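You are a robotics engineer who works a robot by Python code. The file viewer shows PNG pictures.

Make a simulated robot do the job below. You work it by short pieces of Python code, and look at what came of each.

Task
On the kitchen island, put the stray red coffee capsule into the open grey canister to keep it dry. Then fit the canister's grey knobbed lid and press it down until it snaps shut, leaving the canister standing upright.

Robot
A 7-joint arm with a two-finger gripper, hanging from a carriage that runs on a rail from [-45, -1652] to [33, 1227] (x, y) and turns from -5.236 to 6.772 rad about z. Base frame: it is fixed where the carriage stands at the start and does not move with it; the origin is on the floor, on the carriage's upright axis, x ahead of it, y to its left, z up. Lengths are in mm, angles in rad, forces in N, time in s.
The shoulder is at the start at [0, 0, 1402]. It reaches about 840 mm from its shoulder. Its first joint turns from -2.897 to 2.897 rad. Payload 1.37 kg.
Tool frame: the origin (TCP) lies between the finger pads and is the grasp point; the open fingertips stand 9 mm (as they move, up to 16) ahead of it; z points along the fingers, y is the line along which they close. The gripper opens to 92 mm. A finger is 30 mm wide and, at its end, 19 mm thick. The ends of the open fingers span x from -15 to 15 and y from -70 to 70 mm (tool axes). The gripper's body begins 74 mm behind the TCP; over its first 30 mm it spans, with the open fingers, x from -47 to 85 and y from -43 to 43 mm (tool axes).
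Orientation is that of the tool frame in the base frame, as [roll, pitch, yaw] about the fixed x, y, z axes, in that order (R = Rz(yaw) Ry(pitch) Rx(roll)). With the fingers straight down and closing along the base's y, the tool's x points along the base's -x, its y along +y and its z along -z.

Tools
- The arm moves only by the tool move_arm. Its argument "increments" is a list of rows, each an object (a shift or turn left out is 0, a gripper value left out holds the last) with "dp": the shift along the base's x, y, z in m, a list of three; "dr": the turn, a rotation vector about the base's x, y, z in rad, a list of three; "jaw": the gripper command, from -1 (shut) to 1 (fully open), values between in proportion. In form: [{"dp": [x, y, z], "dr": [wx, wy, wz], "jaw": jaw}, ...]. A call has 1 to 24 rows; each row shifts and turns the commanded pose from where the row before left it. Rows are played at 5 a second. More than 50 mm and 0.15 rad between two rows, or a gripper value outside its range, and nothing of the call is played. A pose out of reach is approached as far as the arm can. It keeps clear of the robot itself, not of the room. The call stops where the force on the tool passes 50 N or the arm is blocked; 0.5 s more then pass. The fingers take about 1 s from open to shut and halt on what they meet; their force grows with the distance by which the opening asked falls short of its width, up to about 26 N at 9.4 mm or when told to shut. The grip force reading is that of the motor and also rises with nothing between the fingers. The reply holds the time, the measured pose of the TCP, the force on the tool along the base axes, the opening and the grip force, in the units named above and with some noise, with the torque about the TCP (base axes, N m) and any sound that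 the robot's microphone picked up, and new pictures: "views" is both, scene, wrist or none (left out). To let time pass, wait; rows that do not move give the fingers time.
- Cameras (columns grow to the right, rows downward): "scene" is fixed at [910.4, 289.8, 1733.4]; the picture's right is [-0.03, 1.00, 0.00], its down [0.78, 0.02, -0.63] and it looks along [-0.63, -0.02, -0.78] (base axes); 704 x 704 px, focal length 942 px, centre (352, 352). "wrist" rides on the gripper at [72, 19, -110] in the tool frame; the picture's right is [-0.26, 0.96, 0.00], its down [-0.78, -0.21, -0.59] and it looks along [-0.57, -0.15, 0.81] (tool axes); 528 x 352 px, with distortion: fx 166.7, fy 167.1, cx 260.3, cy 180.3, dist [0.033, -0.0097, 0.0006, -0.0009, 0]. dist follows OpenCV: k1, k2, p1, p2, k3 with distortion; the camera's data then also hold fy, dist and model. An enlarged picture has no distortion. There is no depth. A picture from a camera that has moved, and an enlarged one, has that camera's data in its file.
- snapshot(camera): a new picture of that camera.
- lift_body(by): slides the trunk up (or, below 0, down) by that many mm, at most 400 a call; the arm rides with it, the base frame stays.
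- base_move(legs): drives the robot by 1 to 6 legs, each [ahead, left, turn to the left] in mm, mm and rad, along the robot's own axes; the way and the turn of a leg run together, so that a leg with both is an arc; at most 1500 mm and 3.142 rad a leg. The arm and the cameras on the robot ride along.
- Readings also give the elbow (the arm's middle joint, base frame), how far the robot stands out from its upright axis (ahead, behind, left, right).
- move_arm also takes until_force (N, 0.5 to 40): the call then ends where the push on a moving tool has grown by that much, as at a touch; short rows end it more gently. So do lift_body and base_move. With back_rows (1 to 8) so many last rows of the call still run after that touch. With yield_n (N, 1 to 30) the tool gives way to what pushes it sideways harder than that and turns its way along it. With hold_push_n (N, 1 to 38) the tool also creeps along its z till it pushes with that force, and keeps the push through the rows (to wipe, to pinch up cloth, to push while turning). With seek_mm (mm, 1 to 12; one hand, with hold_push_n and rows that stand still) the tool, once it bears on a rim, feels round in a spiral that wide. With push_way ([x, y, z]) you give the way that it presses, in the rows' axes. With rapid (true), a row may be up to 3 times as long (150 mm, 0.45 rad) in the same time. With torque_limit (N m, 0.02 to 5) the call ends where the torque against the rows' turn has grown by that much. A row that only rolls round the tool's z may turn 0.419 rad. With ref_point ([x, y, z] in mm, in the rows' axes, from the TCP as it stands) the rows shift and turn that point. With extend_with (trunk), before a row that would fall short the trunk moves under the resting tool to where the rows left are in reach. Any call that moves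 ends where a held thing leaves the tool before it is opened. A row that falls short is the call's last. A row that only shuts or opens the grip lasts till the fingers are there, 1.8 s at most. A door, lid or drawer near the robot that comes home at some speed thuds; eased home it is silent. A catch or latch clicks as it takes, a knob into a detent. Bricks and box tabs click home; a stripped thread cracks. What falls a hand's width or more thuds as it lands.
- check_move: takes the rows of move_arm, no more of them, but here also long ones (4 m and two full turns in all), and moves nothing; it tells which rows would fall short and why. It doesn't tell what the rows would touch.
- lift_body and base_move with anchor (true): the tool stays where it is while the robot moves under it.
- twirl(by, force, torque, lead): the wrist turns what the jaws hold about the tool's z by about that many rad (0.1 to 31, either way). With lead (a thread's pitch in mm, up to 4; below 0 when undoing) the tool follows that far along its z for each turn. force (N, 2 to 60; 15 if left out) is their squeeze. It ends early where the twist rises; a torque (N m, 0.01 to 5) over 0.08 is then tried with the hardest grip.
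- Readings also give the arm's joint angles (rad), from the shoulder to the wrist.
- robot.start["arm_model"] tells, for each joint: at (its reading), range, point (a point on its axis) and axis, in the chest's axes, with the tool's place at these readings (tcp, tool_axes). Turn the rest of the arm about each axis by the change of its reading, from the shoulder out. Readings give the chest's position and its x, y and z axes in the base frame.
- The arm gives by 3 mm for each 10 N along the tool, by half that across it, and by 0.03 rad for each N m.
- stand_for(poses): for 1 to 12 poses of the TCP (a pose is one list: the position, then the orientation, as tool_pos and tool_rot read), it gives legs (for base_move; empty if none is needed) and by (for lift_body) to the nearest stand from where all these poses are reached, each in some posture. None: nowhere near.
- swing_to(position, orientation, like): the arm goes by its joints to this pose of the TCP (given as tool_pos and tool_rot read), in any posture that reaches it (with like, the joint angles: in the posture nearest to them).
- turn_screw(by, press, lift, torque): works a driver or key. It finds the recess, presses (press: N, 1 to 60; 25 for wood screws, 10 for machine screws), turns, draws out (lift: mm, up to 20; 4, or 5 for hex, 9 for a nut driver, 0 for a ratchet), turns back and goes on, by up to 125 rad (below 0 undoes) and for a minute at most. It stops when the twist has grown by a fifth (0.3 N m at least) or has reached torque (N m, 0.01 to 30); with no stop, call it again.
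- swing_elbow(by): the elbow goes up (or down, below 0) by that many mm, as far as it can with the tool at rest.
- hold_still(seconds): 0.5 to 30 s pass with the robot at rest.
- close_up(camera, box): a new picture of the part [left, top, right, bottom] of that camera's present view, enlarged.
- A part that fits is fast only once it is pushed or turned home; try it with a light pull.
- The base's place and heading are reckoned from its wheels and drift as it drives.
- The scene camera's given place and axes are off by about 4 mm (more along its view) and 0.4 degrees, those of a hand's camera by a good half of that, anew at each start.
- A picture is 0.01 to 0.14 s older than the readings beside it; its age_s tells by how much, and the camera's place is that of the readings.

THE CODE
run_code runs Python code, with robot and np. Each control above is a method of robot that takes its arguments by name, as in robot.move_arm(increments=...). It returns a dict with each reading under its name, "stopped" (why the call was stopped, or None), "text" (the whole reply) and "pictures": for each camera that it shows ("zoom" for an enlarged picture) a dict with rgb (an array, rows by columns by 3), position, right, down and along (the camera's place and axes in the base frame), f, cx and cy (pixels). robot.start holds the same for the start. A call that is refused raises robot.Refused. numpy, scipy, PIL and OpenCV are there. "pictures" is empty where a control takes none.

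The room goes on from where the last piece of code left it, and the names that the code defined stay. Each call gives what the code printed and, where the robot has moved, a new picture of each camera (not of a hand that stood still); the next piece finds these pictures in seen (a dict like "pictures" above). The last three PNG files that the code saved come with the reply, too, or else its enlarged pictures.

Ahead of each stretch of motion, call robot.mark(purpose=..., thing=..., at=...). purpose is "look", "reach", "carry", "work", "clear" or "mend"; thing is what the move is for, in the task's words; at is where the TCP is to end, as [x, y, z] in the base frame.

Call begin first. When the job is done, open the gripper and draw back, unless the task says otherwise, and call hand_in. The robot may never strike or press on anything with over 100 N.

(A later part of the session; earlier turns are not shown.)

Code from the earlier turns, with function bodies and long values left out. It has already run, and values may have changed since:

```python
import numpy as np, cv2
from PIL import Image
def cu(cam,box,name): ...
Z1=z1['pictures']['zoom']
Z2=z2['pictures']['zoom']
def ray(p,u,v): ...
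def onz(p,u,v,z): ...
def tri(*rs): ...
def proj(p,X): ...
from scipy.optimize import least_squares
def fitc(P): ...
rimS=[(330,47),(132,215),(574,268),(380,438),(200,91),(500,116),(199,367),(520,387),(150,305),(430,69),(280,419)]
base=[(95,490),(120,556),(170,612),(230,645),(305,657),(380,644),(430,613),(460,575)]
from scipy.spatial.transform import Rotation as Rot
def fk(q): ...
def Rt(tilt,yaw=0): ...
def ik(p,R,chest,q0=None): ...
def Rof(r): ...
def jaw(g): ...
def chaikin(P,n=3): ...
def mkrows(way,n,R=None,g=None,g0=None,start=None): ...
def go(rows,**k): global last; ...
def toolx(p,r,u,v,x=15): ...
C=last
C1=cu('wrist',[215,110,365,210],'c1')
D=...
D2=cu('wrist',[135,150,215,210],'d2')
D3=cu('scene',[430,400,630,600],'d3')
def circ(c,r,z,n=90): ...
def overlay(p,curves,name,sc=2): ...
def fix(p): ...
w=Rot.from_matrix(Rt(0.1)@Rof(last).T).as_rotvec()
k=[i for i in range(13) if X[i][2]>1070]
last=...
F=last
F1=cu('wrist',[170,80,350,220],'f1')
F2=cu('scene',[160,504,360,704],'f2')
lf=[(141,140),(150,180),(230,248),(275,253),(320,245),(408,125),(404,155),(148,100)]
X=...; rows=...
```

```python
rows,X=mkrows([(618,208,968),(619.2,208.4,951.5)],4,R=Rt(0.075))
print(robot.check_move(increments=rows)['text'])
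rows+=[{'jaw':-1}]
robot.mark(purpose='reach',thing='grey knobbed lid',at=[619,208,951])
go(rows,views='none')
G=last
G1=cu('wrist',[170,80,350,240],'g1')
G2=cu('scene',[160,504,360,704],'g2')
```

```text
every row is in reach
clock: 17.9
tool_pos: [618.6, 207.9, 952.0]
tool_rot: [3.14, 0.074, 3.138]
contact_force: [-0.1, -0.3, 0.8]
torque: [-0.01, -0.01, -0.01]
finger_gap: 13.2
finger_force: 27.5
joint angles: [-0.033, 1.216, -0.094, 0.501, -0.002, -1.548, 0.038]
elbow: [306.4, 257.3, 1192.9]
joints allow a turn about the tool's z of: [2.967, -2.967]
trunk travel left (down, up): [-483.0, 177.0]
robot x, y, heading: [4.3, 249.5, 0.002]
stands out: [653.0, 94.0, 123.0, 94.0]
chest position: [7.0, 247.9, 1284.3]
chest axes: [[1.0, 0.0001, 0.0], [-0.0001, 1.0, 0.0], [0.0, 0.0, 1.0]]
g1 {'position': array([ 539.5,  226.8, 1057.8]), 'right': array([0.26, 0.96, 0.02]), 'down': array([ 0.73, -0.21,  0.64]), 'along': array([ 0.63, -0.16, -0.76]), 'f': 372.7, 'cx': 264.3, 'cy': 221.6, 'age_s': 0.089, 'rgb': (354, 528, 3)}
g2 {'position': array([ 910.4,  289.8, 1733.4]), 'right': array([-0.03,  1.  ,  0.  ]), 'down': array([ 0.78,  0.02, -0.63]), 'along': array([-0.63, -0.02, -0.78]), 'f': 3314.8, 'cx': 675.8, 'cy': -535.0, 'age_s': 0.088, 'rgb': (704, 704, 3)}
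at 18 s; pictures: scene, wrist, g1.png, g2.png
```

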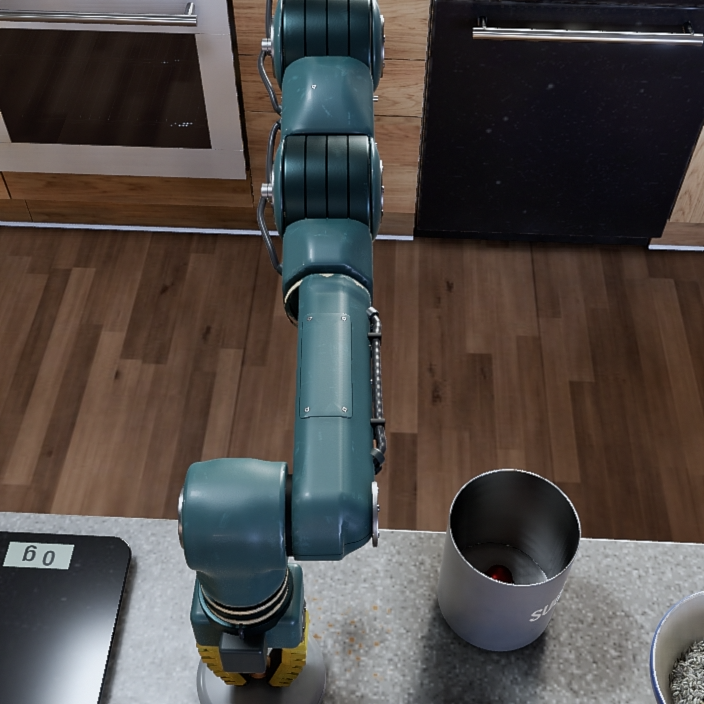

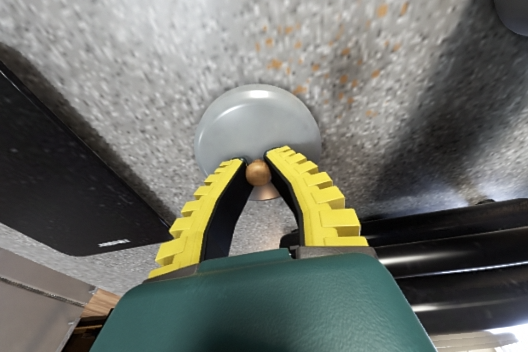

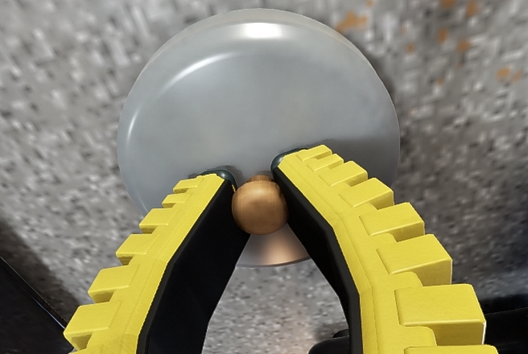

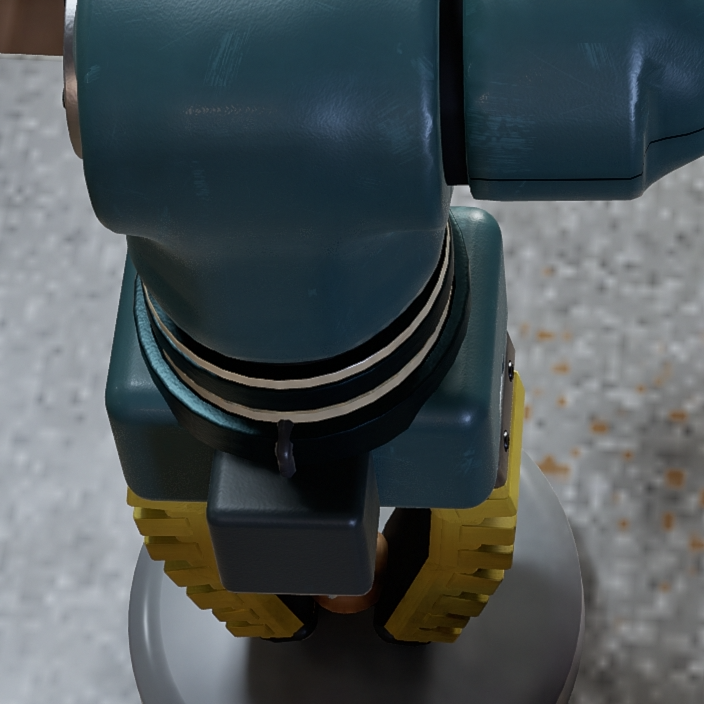

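```python
rows,X=mkrows([(617,208,1000),(598,232,1118),(560,340,1120),(535,413.6,1116),(535,413.6,1108)],13,R=Rt(0.075))
print(X)
t=robot.check_move(increments=rows)['text'];print(t)
ok=all(x[2]>1103 or np.hypot(x[0]-535,x[1]-413.6)>135 for x in X)
if t.startswith('every') and ok:
    robot.mark(purpose='carry',thing='grey knobbed lid',at=[535,414,1088])
    go(rows,views='none')
    H=last
    H1=cu('wrist',[170,60,350,220],'h1')
    H2=cu('scene',[410,400,650,640],'h2')
```

```text
[[ 618.6   207.9   952.  ]
 [ 618.17  207.93  964.77]
 [ 617.37  208.23  983.96]
 [ 614.82  210.99 1008.76]
 [ 610.76  215.91 1038.14]
 [ 605.41  222.96 1070.75]
 [ 596.76  239.86 1101.1 ]
 [ 584.7   270.16 1117.34]
 [ 572.63  304.14 1119.26]
 [ 561.49  336.08 1119.25]
 [ 551.7   364.49 1118.57]
 [ 543.62  388.22 1117.27]
 [ 537.48  406.3  1115.19]
 [ 535.    413.6  1108.  ]]
every row is in reach
clock: 21.0
tool_pos: [534.9, 413.9, 1107.1]
tool_rot: [3.14, 0.074, 3.138]
contact_force: [0.1, -0.5, -0.8]
torque: [0.01, -0.05, 0.04]
finger_gap: 12.8
finger_force: 26.7
joint angles: [-0.428, 0.784, 0.843, 0.452, -0.033, -2.011, 0.415]
elbow: [246.7, 357.7, 1217.1]
joints allow a turn about the tool's z of: [2.443, -3.316]
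trunk travel left (down, up): [-483.0, 177.0]
robot x, y, heading: [4.2, 249.5, 0.002]
stands out: [568.0, 94.0, 269.0, 94.0]
chest position: [6.9, 247.9, 1284.3]
chest axes: [[1.0, 0.0001, 0.0], [-0.0001, 1.0, 0.0], [0.0, 0.0, 1.0]]
h1 {'position': array([ 454.6,  432.4, 1211.7]), 'right': array([0.27, 0.96, 0.02]), 'down': array([ 0.73, -0.22,  0.64]), 'along': array([ 0.63, -0.16, -0.76]), 'f': 373.7, 'cx': 264.2, 'cy': 265.5, 'age_s': 0.089, 'rgb': (354, 528, 3)}
h2 {'position': array([ 910.4,  289.8, 1733.4]), 'right': array([-0.03,  1.  ,  0.  ]), 'down': array([ 0.78,  0.02, -0.63]), 'along': array([-0.63, -0.02, -0.78]), 'f': 2762.3, 'cx': -170.1, 'cy': -140.8, 'age_s': 0.088, 'rgb': (704, 704, 3)}
at 21 s; pictures: scene, wrist, h1.png, h2.png
```

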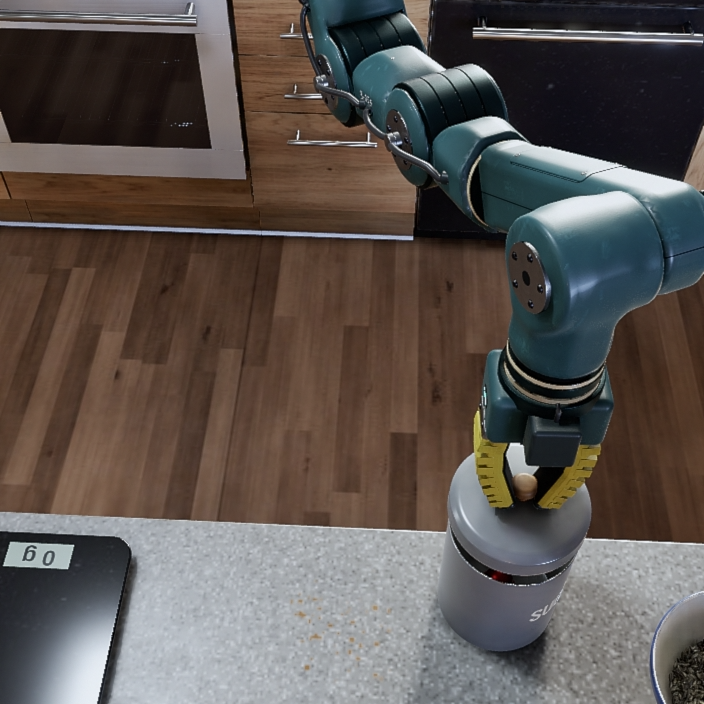

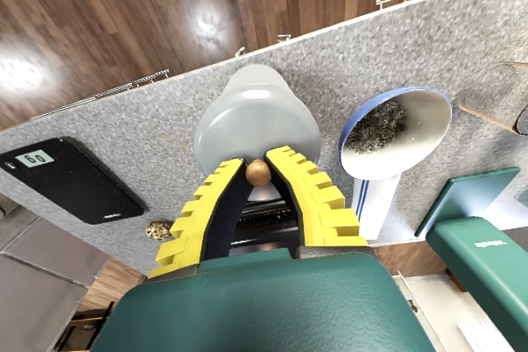

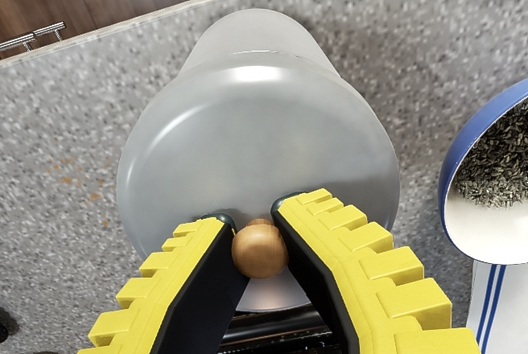

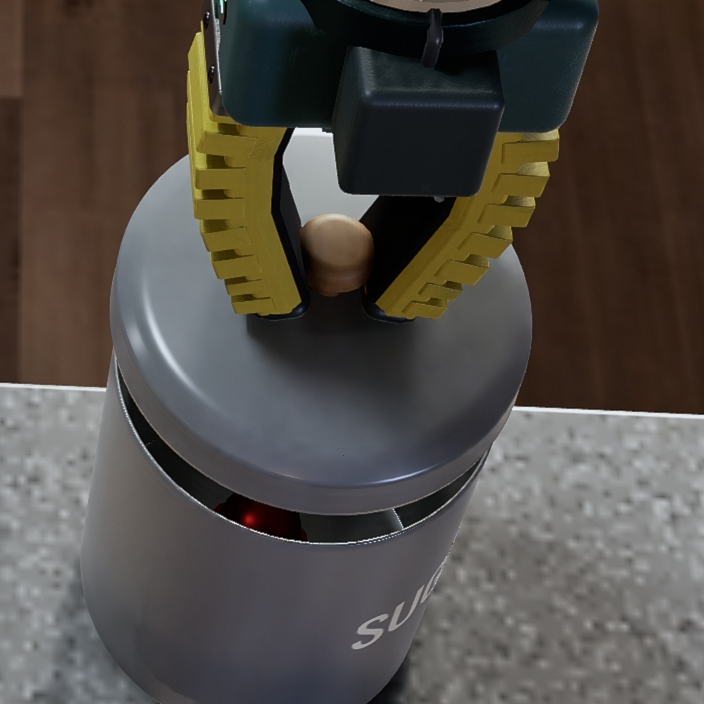

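```python
H3=cu('scene',[435,435,605,605],'h3')
H4=cu('wrist',[185,70,335,170],'h4')
Image.fromarray(H4['rgb']).resize((1584,1062),Image.BICUBIC).save('h4b.png')
Image.fromarray(H3['rgb']).resize((1408,1408),Image.BICUBIC).save('h3b.png')
Image.fromarray(H1['rgb']).resize((1584,1062),Image.BICUBIC).save('h1b.png')
```

```text
h3 {'position': array([ 910.4,  289.8, 1733.4]), 'right': array([-0.03,  1.  ,  0.  ]), 'down': array([ 0.78,  0.02, -0.63]), 'along': array([-0.63, -0.02, -0.78]), 'f': 3899.7, 'cx': -343.7, 'cy': -343.7, 'age_s': 0.088, 'rgb': (704, 704, 3)}
h4 {'position': array([ 454.6,  432.4, 1211.7]), 'right': array([0.27, 0.96, 0.02]), 'down': array([ 0.73, -0.22,  0.64]), 'along': array([ 0.63, -0.16, -0.76]), 'f': 590.5, 'cx': 264.6, 'cy': 387.9, 'age_s': 0.089, 'rgb': (354, 528, 3)}
at 21 s; pictures: h4b.png, h3b.png, h1b.png
```

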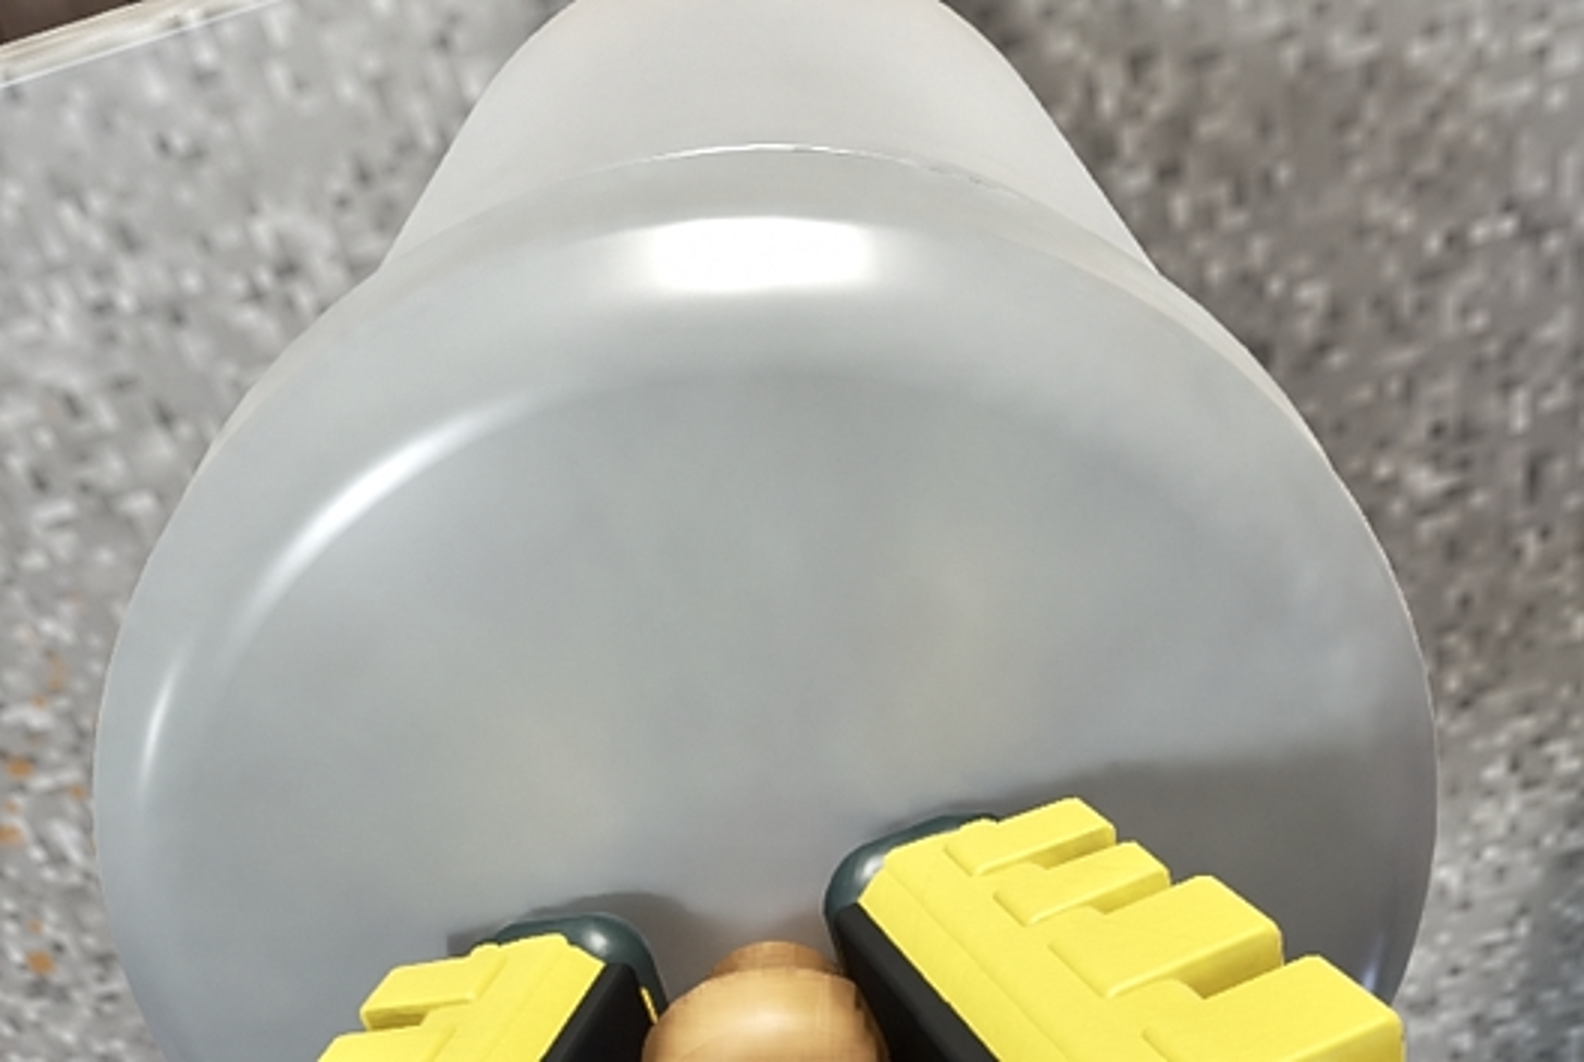

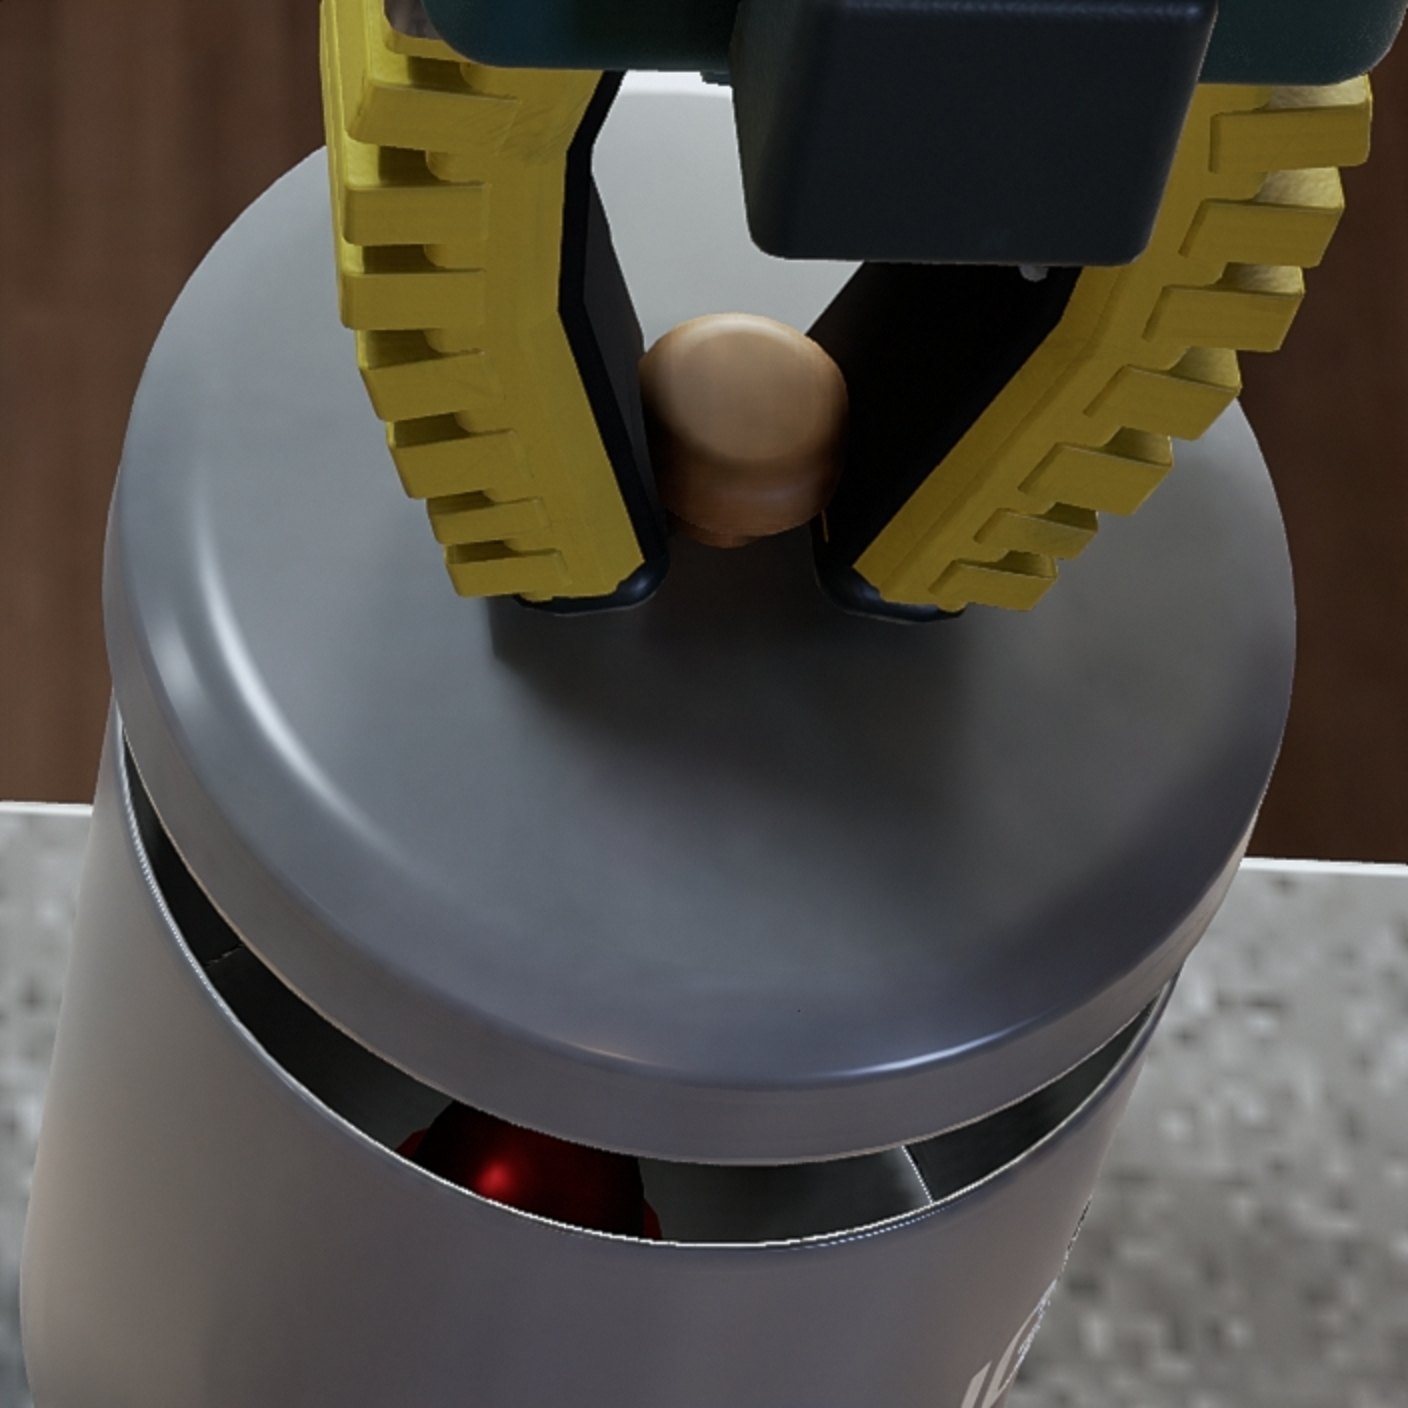

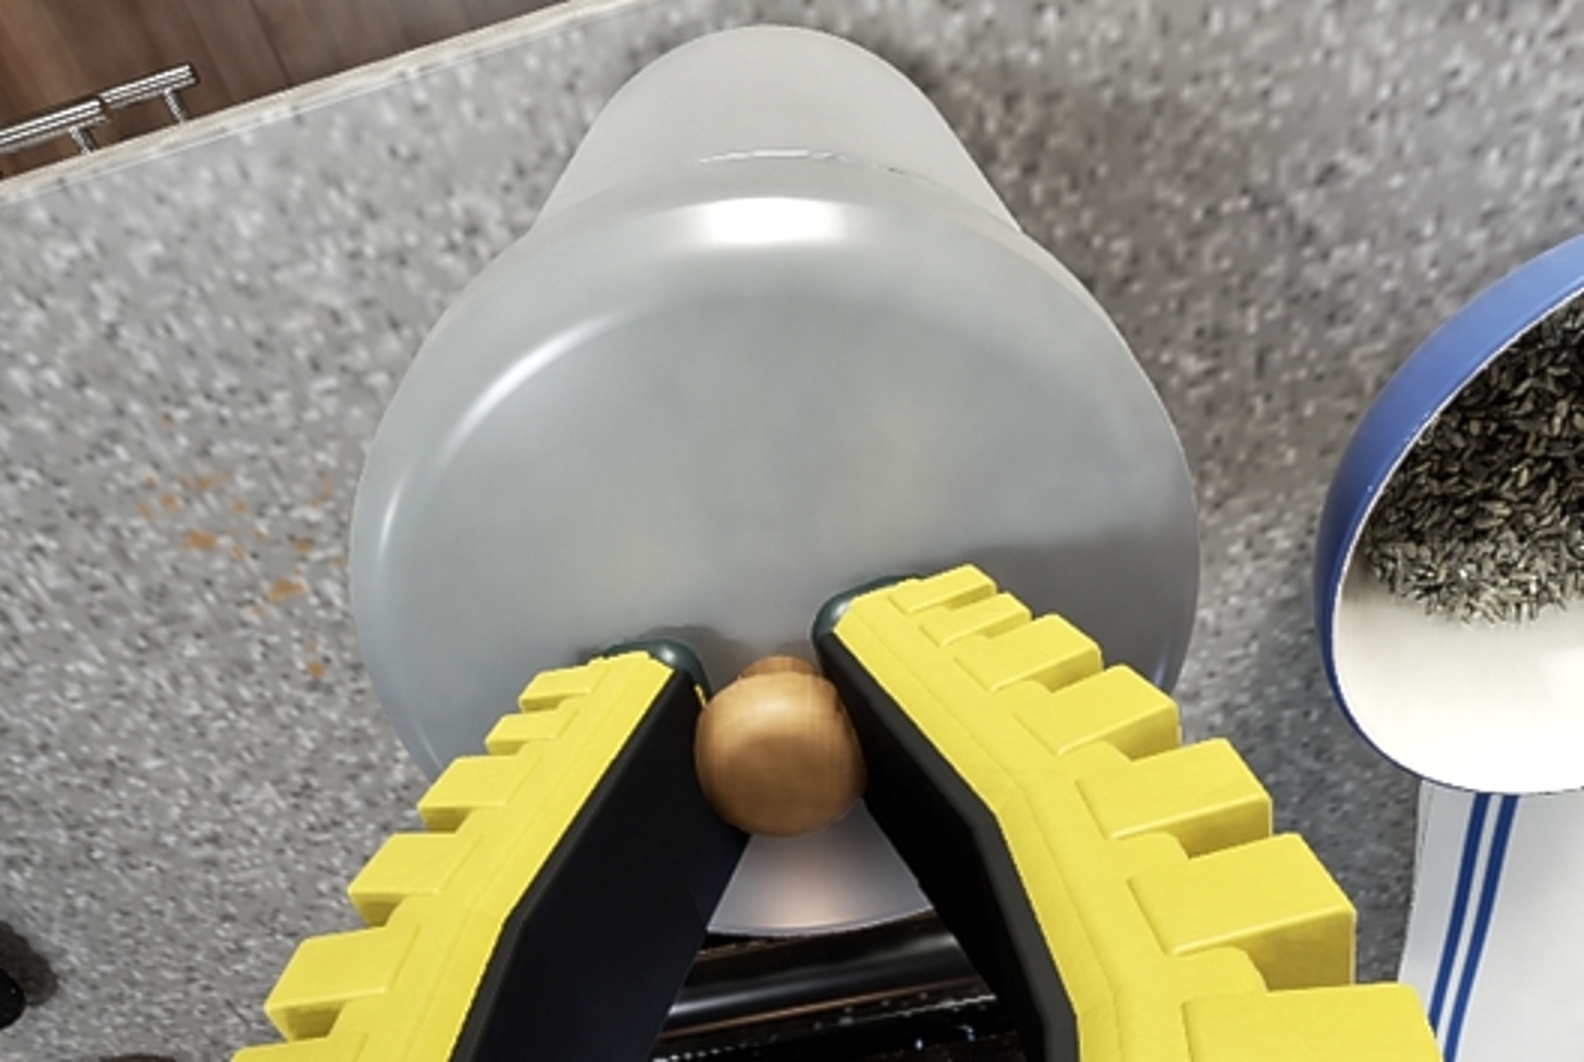

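```python
def rays(p,pts,sc): return [ray(p,u/sc,v/sc) for u,v in pts]
Sb=rays(H3,[(126,735),(160,822),(240,940),(330,1022),(450,1097),(560,1138),(660,1160),(760,1165),(900,1145),(1000,1110),(1100,1047),(1150,1003),(104,595),(108,655)],2)
St=rays(H3,[(325,146),(250,203),(185,285),(148,362),(1238,398),(1275,490),(1296,620),(1284,730)],2)
Sk=rays(H3,[(744,423)],2)
Wb=rays(H4,[(380,272),(300,337),(230,420),(480,213),(600,170),(1160,274),(1240,345),(1300,415),(1050,207),(790,150)],3)
Wt=rays(H4,[(94,790),(110,660),(150,555),(105,920),(148,1055),(1437,780),(1425,660),(1390,560),(1425,900)],3)+rays(H1,[(800,937),(900,920),(720,933)],3)
Wk=rays(H1,[(780,753)],3)
Wside=rays(H4,[(392,250),(450,160),(1150,260),(1070,145)],3)
Wrim=rays(H4,[(790,146),(660,155),(940,168)],3)
Wbase=rays(H1,[(765,25),(680,45),(630,85),(850,42),(900,75)],3)
Srim=rays(Z2,rimS,1);Sbase=rays(Z2,base,1)
def cres(rs,c,n,R,off=0):
    out=[]
    for o,d in rs:
        o=o+off;x=o+d*((c-o)@n)/(d@n);out.append(np.linalg.norm(x-c)-R)
    return np.array(out)
ez=np.array([0,0,1.])
def res(v):
    c=v[:3];n=np.array([v[3],v[4],1]);n/=np.linalg.norm(n);R,h,hk=v[5:8];cc=np.array([v[8],v[9],1048]);Rc=v[10];off=v[11:14];Rb=v[14]
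    r=[cres(Sb,c,n,R),cres(St,c+h*n,n,R),cres(Wb,c,n,R,off),cres(Wt,c+h*n,n,R,off),np.cross(c+hk*n-Sk[0][0],Sk[0][1])*2,np.cross(c+hk*n-Wk[0][0]-off,Wk[0][1])*2,
       cres(Srim,cc,ez,Rc),cres(Wrim,cc,ez,Rc,off),0.5*cres(Wbase,cc-134*ez,ez,Rb,off),0.5*cres(Sbase,cc-134*ez,ez,Rb)]
    r.append([abs((cc-o-off)@np.cross(d,ez))/np.linalg.norm(np.cross(d,ez))-Rb for o,d in Wside]);r.append(0.05*(off-[2.3,-1.4,0]))
    return np.concatenate(r)
f=least_squares(res,[537,412,1068,0,0,56,13,37,537,412,53,2,-1,0,53.3]);np.set_printoptions(precision=3)
print(f.x,np.abs(f.fun).max(),f.fun.std());print(np.sqrt(np.diag(np.linalg.inv(f.jac.T@f.jac)))*f.fun.std())
v=f.x;print('lid bottom rel. rim',v[:3]-[v[8],v[9],1048],'tilt',v[3:5])
```

```text
[ 536.189  411.505 1068.193   -0.005    0.008   55.313   16.656   39.101  537.47   412.222   52.946    2.931    0.217   -0.287   53.17 ] 0.6809263809538422 0.22090982205513085
[0.146 0.072 0.409 0.003 0.002 0.09  0.504 0.354 0.085 0.079 0.066 0.143 0.08  0.302 0.103]
lid bottom rel. rim [-1.282 -0.717 20.193] tilt [-0.005  0.008]
at 21 s; pictures: none, as the robot has not moved
```

```python
robot.mark(purpose='carry',thing='grey knobbed lid',at=[536,414,1080])
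go([{'dp':[0.001,0.0003,-0.009],'dr':[0.004,0.0025,0]},{'dp':[0.0005,0.0001,-0.008],'dr':[0.004,0.0025,0]}],views='none')
I=last
I3=cu('scene',[435,435,605,605],'i3')
I4=cu('wrist',[185,70,335,170],'i4')
I1=cu('wrist',[170,60,350,220],'i1')
Image.fromarray(I4['rgb']).resize((1584,1062),Image.BICUBIC).save('i4b.png')
Image.fromarray(I3['rgb']).resize((1408,1408),Image.BICUBIC).save('i3b.png')
Image.fromarray(I1['rgb']).resize((1584,1062),Image.BICUBIC).save('i1b.png')
```

```text
clock: 21.9
tool_pos: [536.5, 413.8, 1090.8]
tool_rot: [3.13, 0.072, 3.136]
contact_force: [0.6, -0.2, -0.5]
torque: [0.02, 0.03, 0.01]
finger_gap: 12.8
finger_force: 27.4
joint angles: [-0.422, 0.756, 0.834, 0.461, -0.023, -1.977, 0.415]
elbow: [244.3, 355.1, 1210.6]
joints allow a turn about the tool's z of: [2.443, -3.316]
trunk travel left (down, up): [-483.0, 177.0]
robot x, y, heading: [4.2, 249.5, 0.002]
stands out: [571.0, 94.0, 267.0, 94.0]
chest position: [6.9, 247.9, 1284.3]
chest axes: [[1.0, 0.0001, 0.0], [-0.0001, 1.0, 0.0], [0.0, 0.0, 1.0]]
i3 {'position': array([ 910.4,  289.8, 1733.4]), 'right': array([-0.027,  1.   ,  0.   ]), 'down': array([ 0.78 ,  0.021, -0.626]), 'along': array([-0.626, -0.017, -0.78 ]), 'f': 3899.7, 'cx': -343.7, 'cy': -343.7, 'age_s': 0.09, 'rgb': (704, 704, 3)}
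i4 {'position': array([ 457. ,  433.2, 1195.2]), 'right': array([0.266, 0.964, 0.03 ]), 'down': array([ 0.734, -0.223,  0.641]), 'along': array([ 0.625, -0.148, -0.767]), 'f': 590.5, 'cx': 264.6, 'cy': 387.9, 'age_s': 0.091, 'rgb': (354, 528, 3)}
i1 {'position': array([ 457. ,  433.2, 1195.2]), 'right': array([0.266, 0.964, 0.03 ]), 'down': array([ 0.734, -0.223,  0.641]), 'along': array([ 0.625, -0.148, -0.767]), 'f': 373.7, 'cx': 264.2, 'cy': 265.5, 'age_s': 0.091, 'rgb': (354, 528, 3)}
at 22 s; pictures: scene, wrist, i4b.png, i3b.png, i1b.png
```

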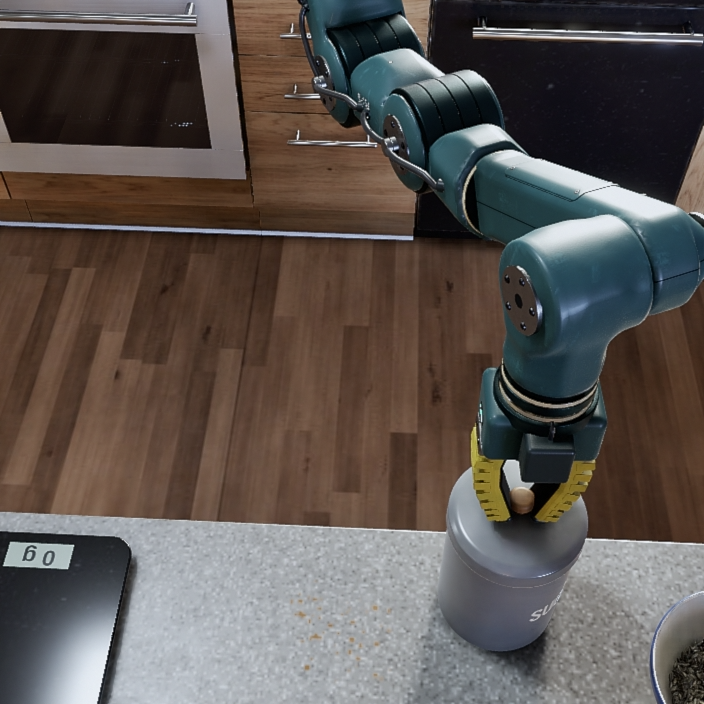

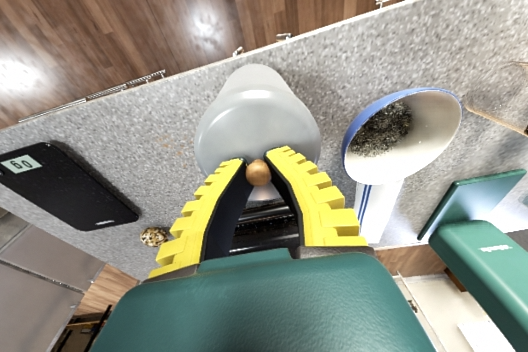

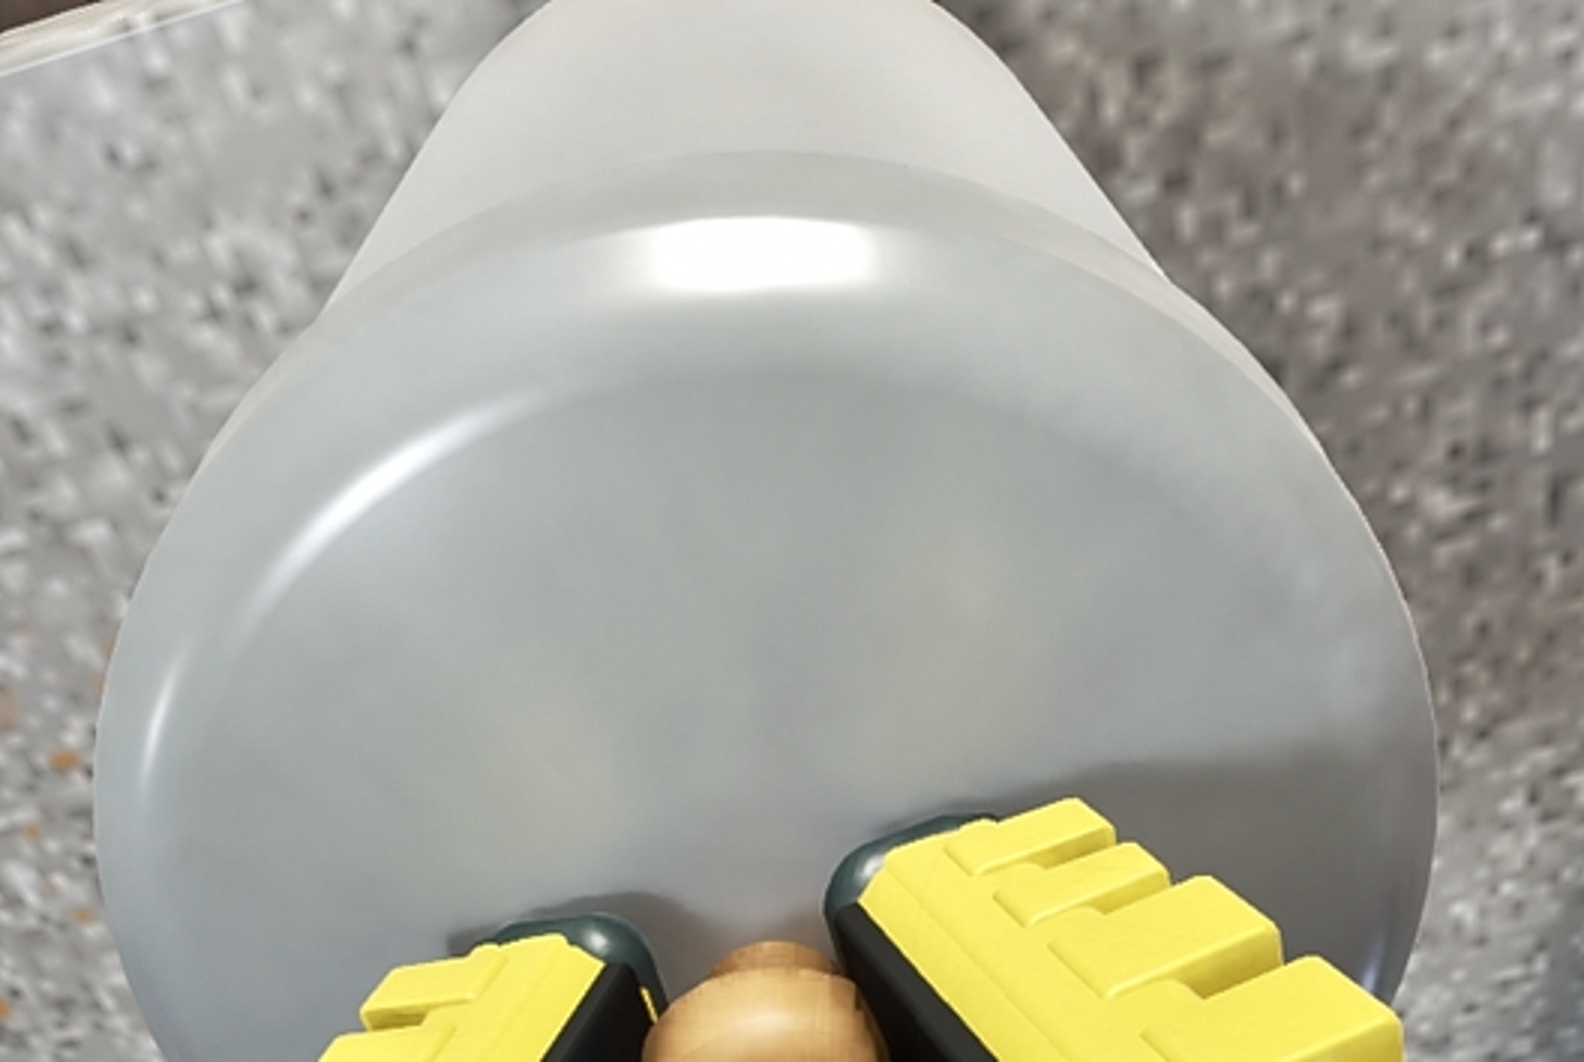

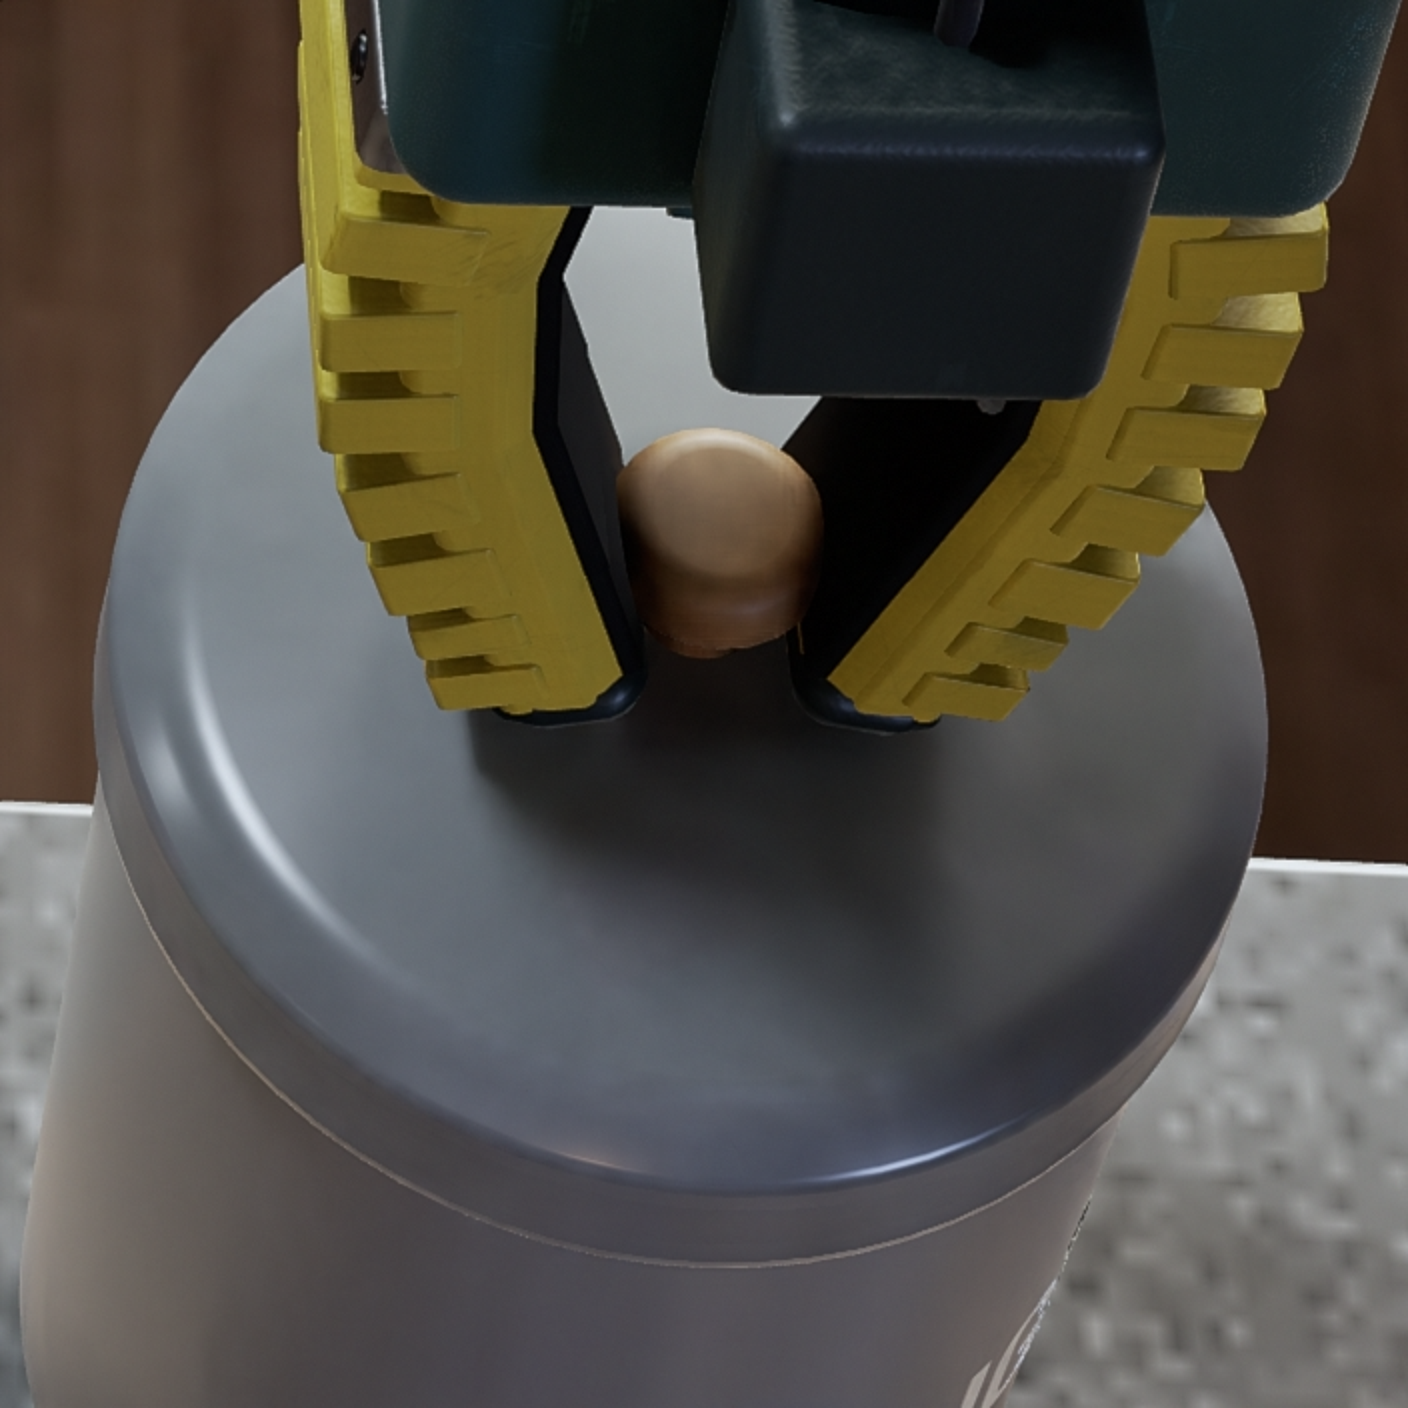

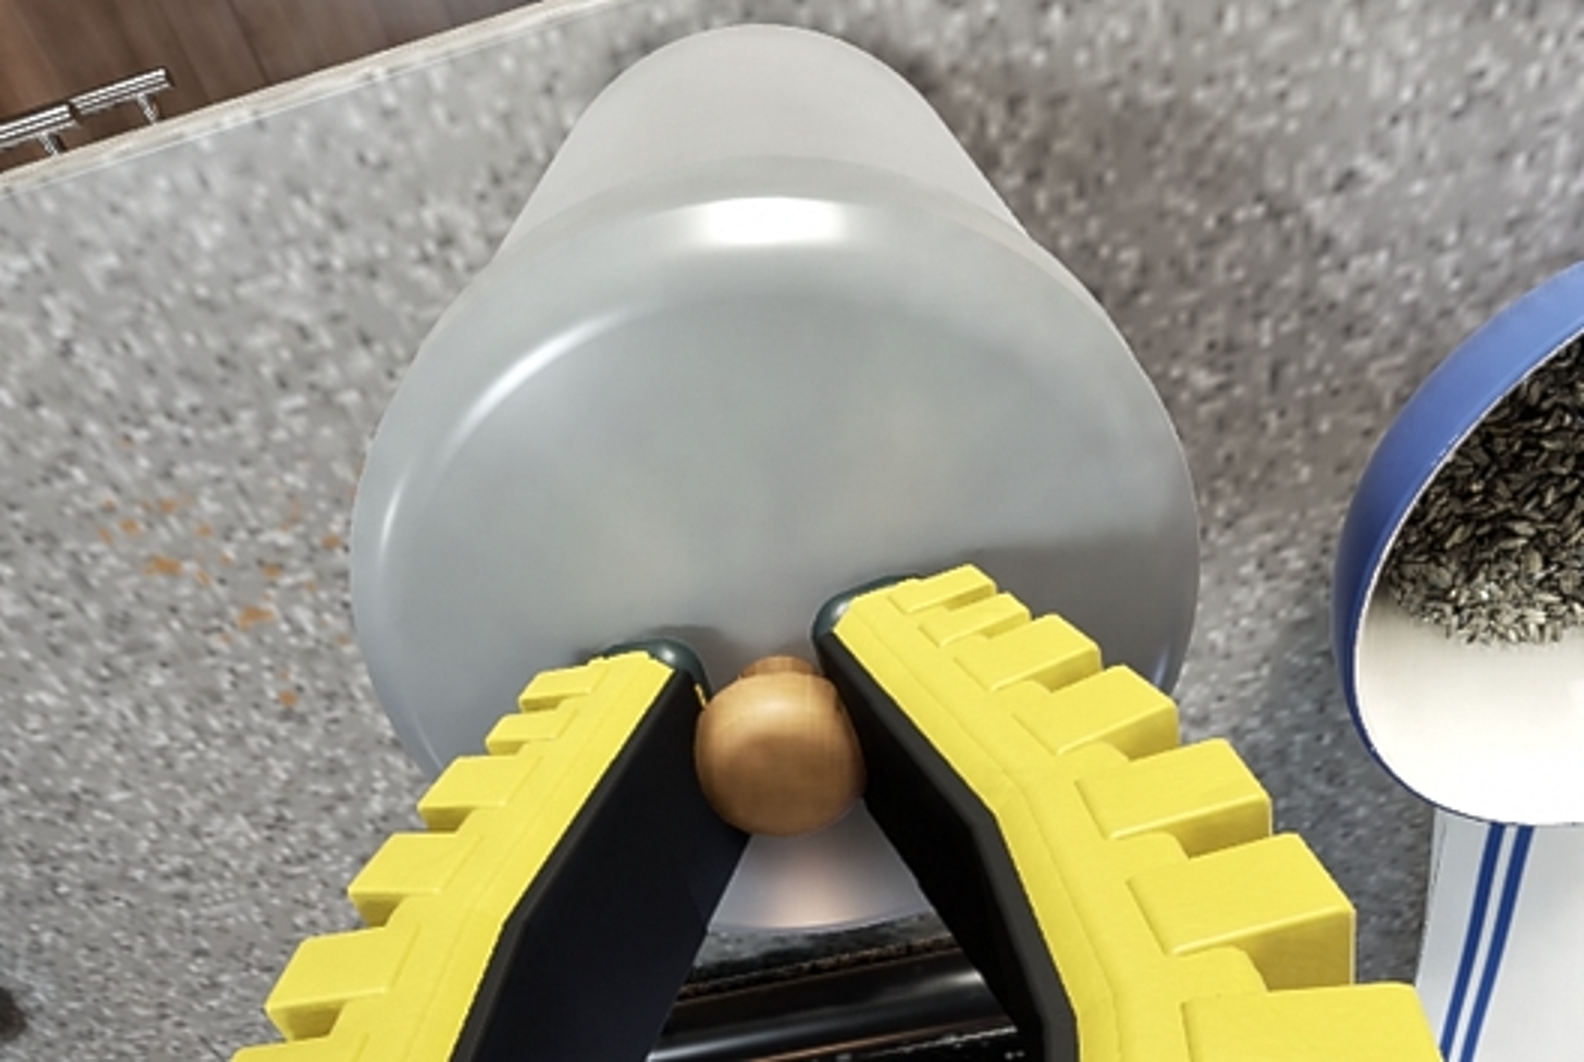

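```python
Sb=rays(I3,[(94,700),(100,770),(120,850),(160,942),(240,1056),(330,1135),(450,1207),(560,1245),(660,1263),(750,1266),(900,1241),(1000,1200),(1100,1130),(1165,1055)],2)
St=rays(I3,[(302,263),(230,322),(165,410),(125,500),(1208,503),(1250,610),(1268,740),(1255,845)],2)
Sk=rays(I3,[(719,537)],2)
Wb=rays(I4,[(380,272),(300,337),(230,420),(480,213),(600,170),(1160,274),(1240,345),(1300,415),(1050,207),(790,150)],3)
Wt=rays(I4,[(94,790),(110,660),(150,555),(105,920),(148,1055),(1437,780),(1425,660),(1390,560),(1425,900)],3)+rays(I1,[(800,937),(900,920),(720,933)],3)
Wk=rays(I1,[(780,753)],3)
Wside=rays(I4,[(330,297),(410,160),(1162,275),(1060,130)],3)
Wrim=[]
Wbase=rays(I1,[(755,23),(670,40),(610,85),(840,40),(900,78)],3)
f=least_squares(res,[537,412,1052,0,0,56,13,37,537,412,53,2,-1,0,53.3])
print(f.x,np.abs(f.fun).max(),f.fun.std())
v=f.x;print('lid bottom rel. rim',v[:3]-[v[8],v[9],1048],'tilt',v[3:5])
```

```text
[ 538.777  411.807 1052.425   -0.005   -0.002   55.373   15.812   38.426  537.397  412.129   52.93     3.345   -1.772    0.079   53.346] 0.6598134374599809 0.23163994047324604
lid bottom rel. rim [ 1.38  -0.322  4.425] tilt [-0.005 -0.002]
at 22 s; pictures: none, as the robot has not moved
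```

```python
robot.mark(purpose='carry',thing='grey knobbed lid',at=[535.7,414,1074])
go([{'dp':[-0.0009,0.0004,-0.002]}]+[{'dp':[0,0,-0.003]}]*7,until_force=5,views='none')
J=last
J3=cu('scene',[435,435,605,605],'j3')
J1=cu('wrist',[170,60,350,220],'j1')
```

```text
clock: 24.1
tool_pos: [535.6, 415.2, 1074.4]
tool_rot: [3.13, 0.072, 3.136]
contact_force: [0.0, -0.7, 1.1]
torque: [-0.02, 0.01, -0.01]
finger_gap: 12.8
finger_force: 26.8
joint angles: [-0.424, 0.714, 0.836, 0.476, -0.023, -1.955, 0.419]
elbow: [243.9, 355.4, 1196.7]
joints allow a turn about the tool's z of: [2.443, -3.316]
trunk travel left (down, up): [-483.0, 177.0]
robot x, y, heading: [4.3, 249.5, 0.002]
stands out: [570.0, 94.0, 267.0, 94.0]
chest position: [7.0, 247.9, 1284.3]
chest axes: [[1.0, 0.0001, 0.0], [-0.0001, 1.0, 0.0], [0.0, 0.0, 1.0]]
stopped in row 8: the force on the tool changed by as much as was asked; the commanded pose now lies on the row's line, as far along as the tool got
j3 {'position': array([ 910.4,  289.8, 1733.4]), 'right': array([-0.027,  1.   ,  0.   ]), 'down': array([ 0.78 ,  0.021, -0.626]), 'along': array([-0.626, -0.017, -0.78 ]), 'f': 3899.7, 'cx': -343.7, 'cy': -343.7, 'age_s': 0.092, 'rgb': (704, 704, 3)}
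j1 {'position': array([ 455.8,  433.6, 1179.2]), 'right': array([0.264, 0.964, 0.029]), 'down': array([ 0.734, -0.22 ,  0.643]), 'along': array([ 0.626, -0.148, -0.765]), 'f': 373.7, 'cx': 264.2, 'cy': 265.5, 'age_s': 0.092, 'rgb': (354, 528, 3)}
at 24 s; pictures: scene, wrist, j3.png, j1.png
```

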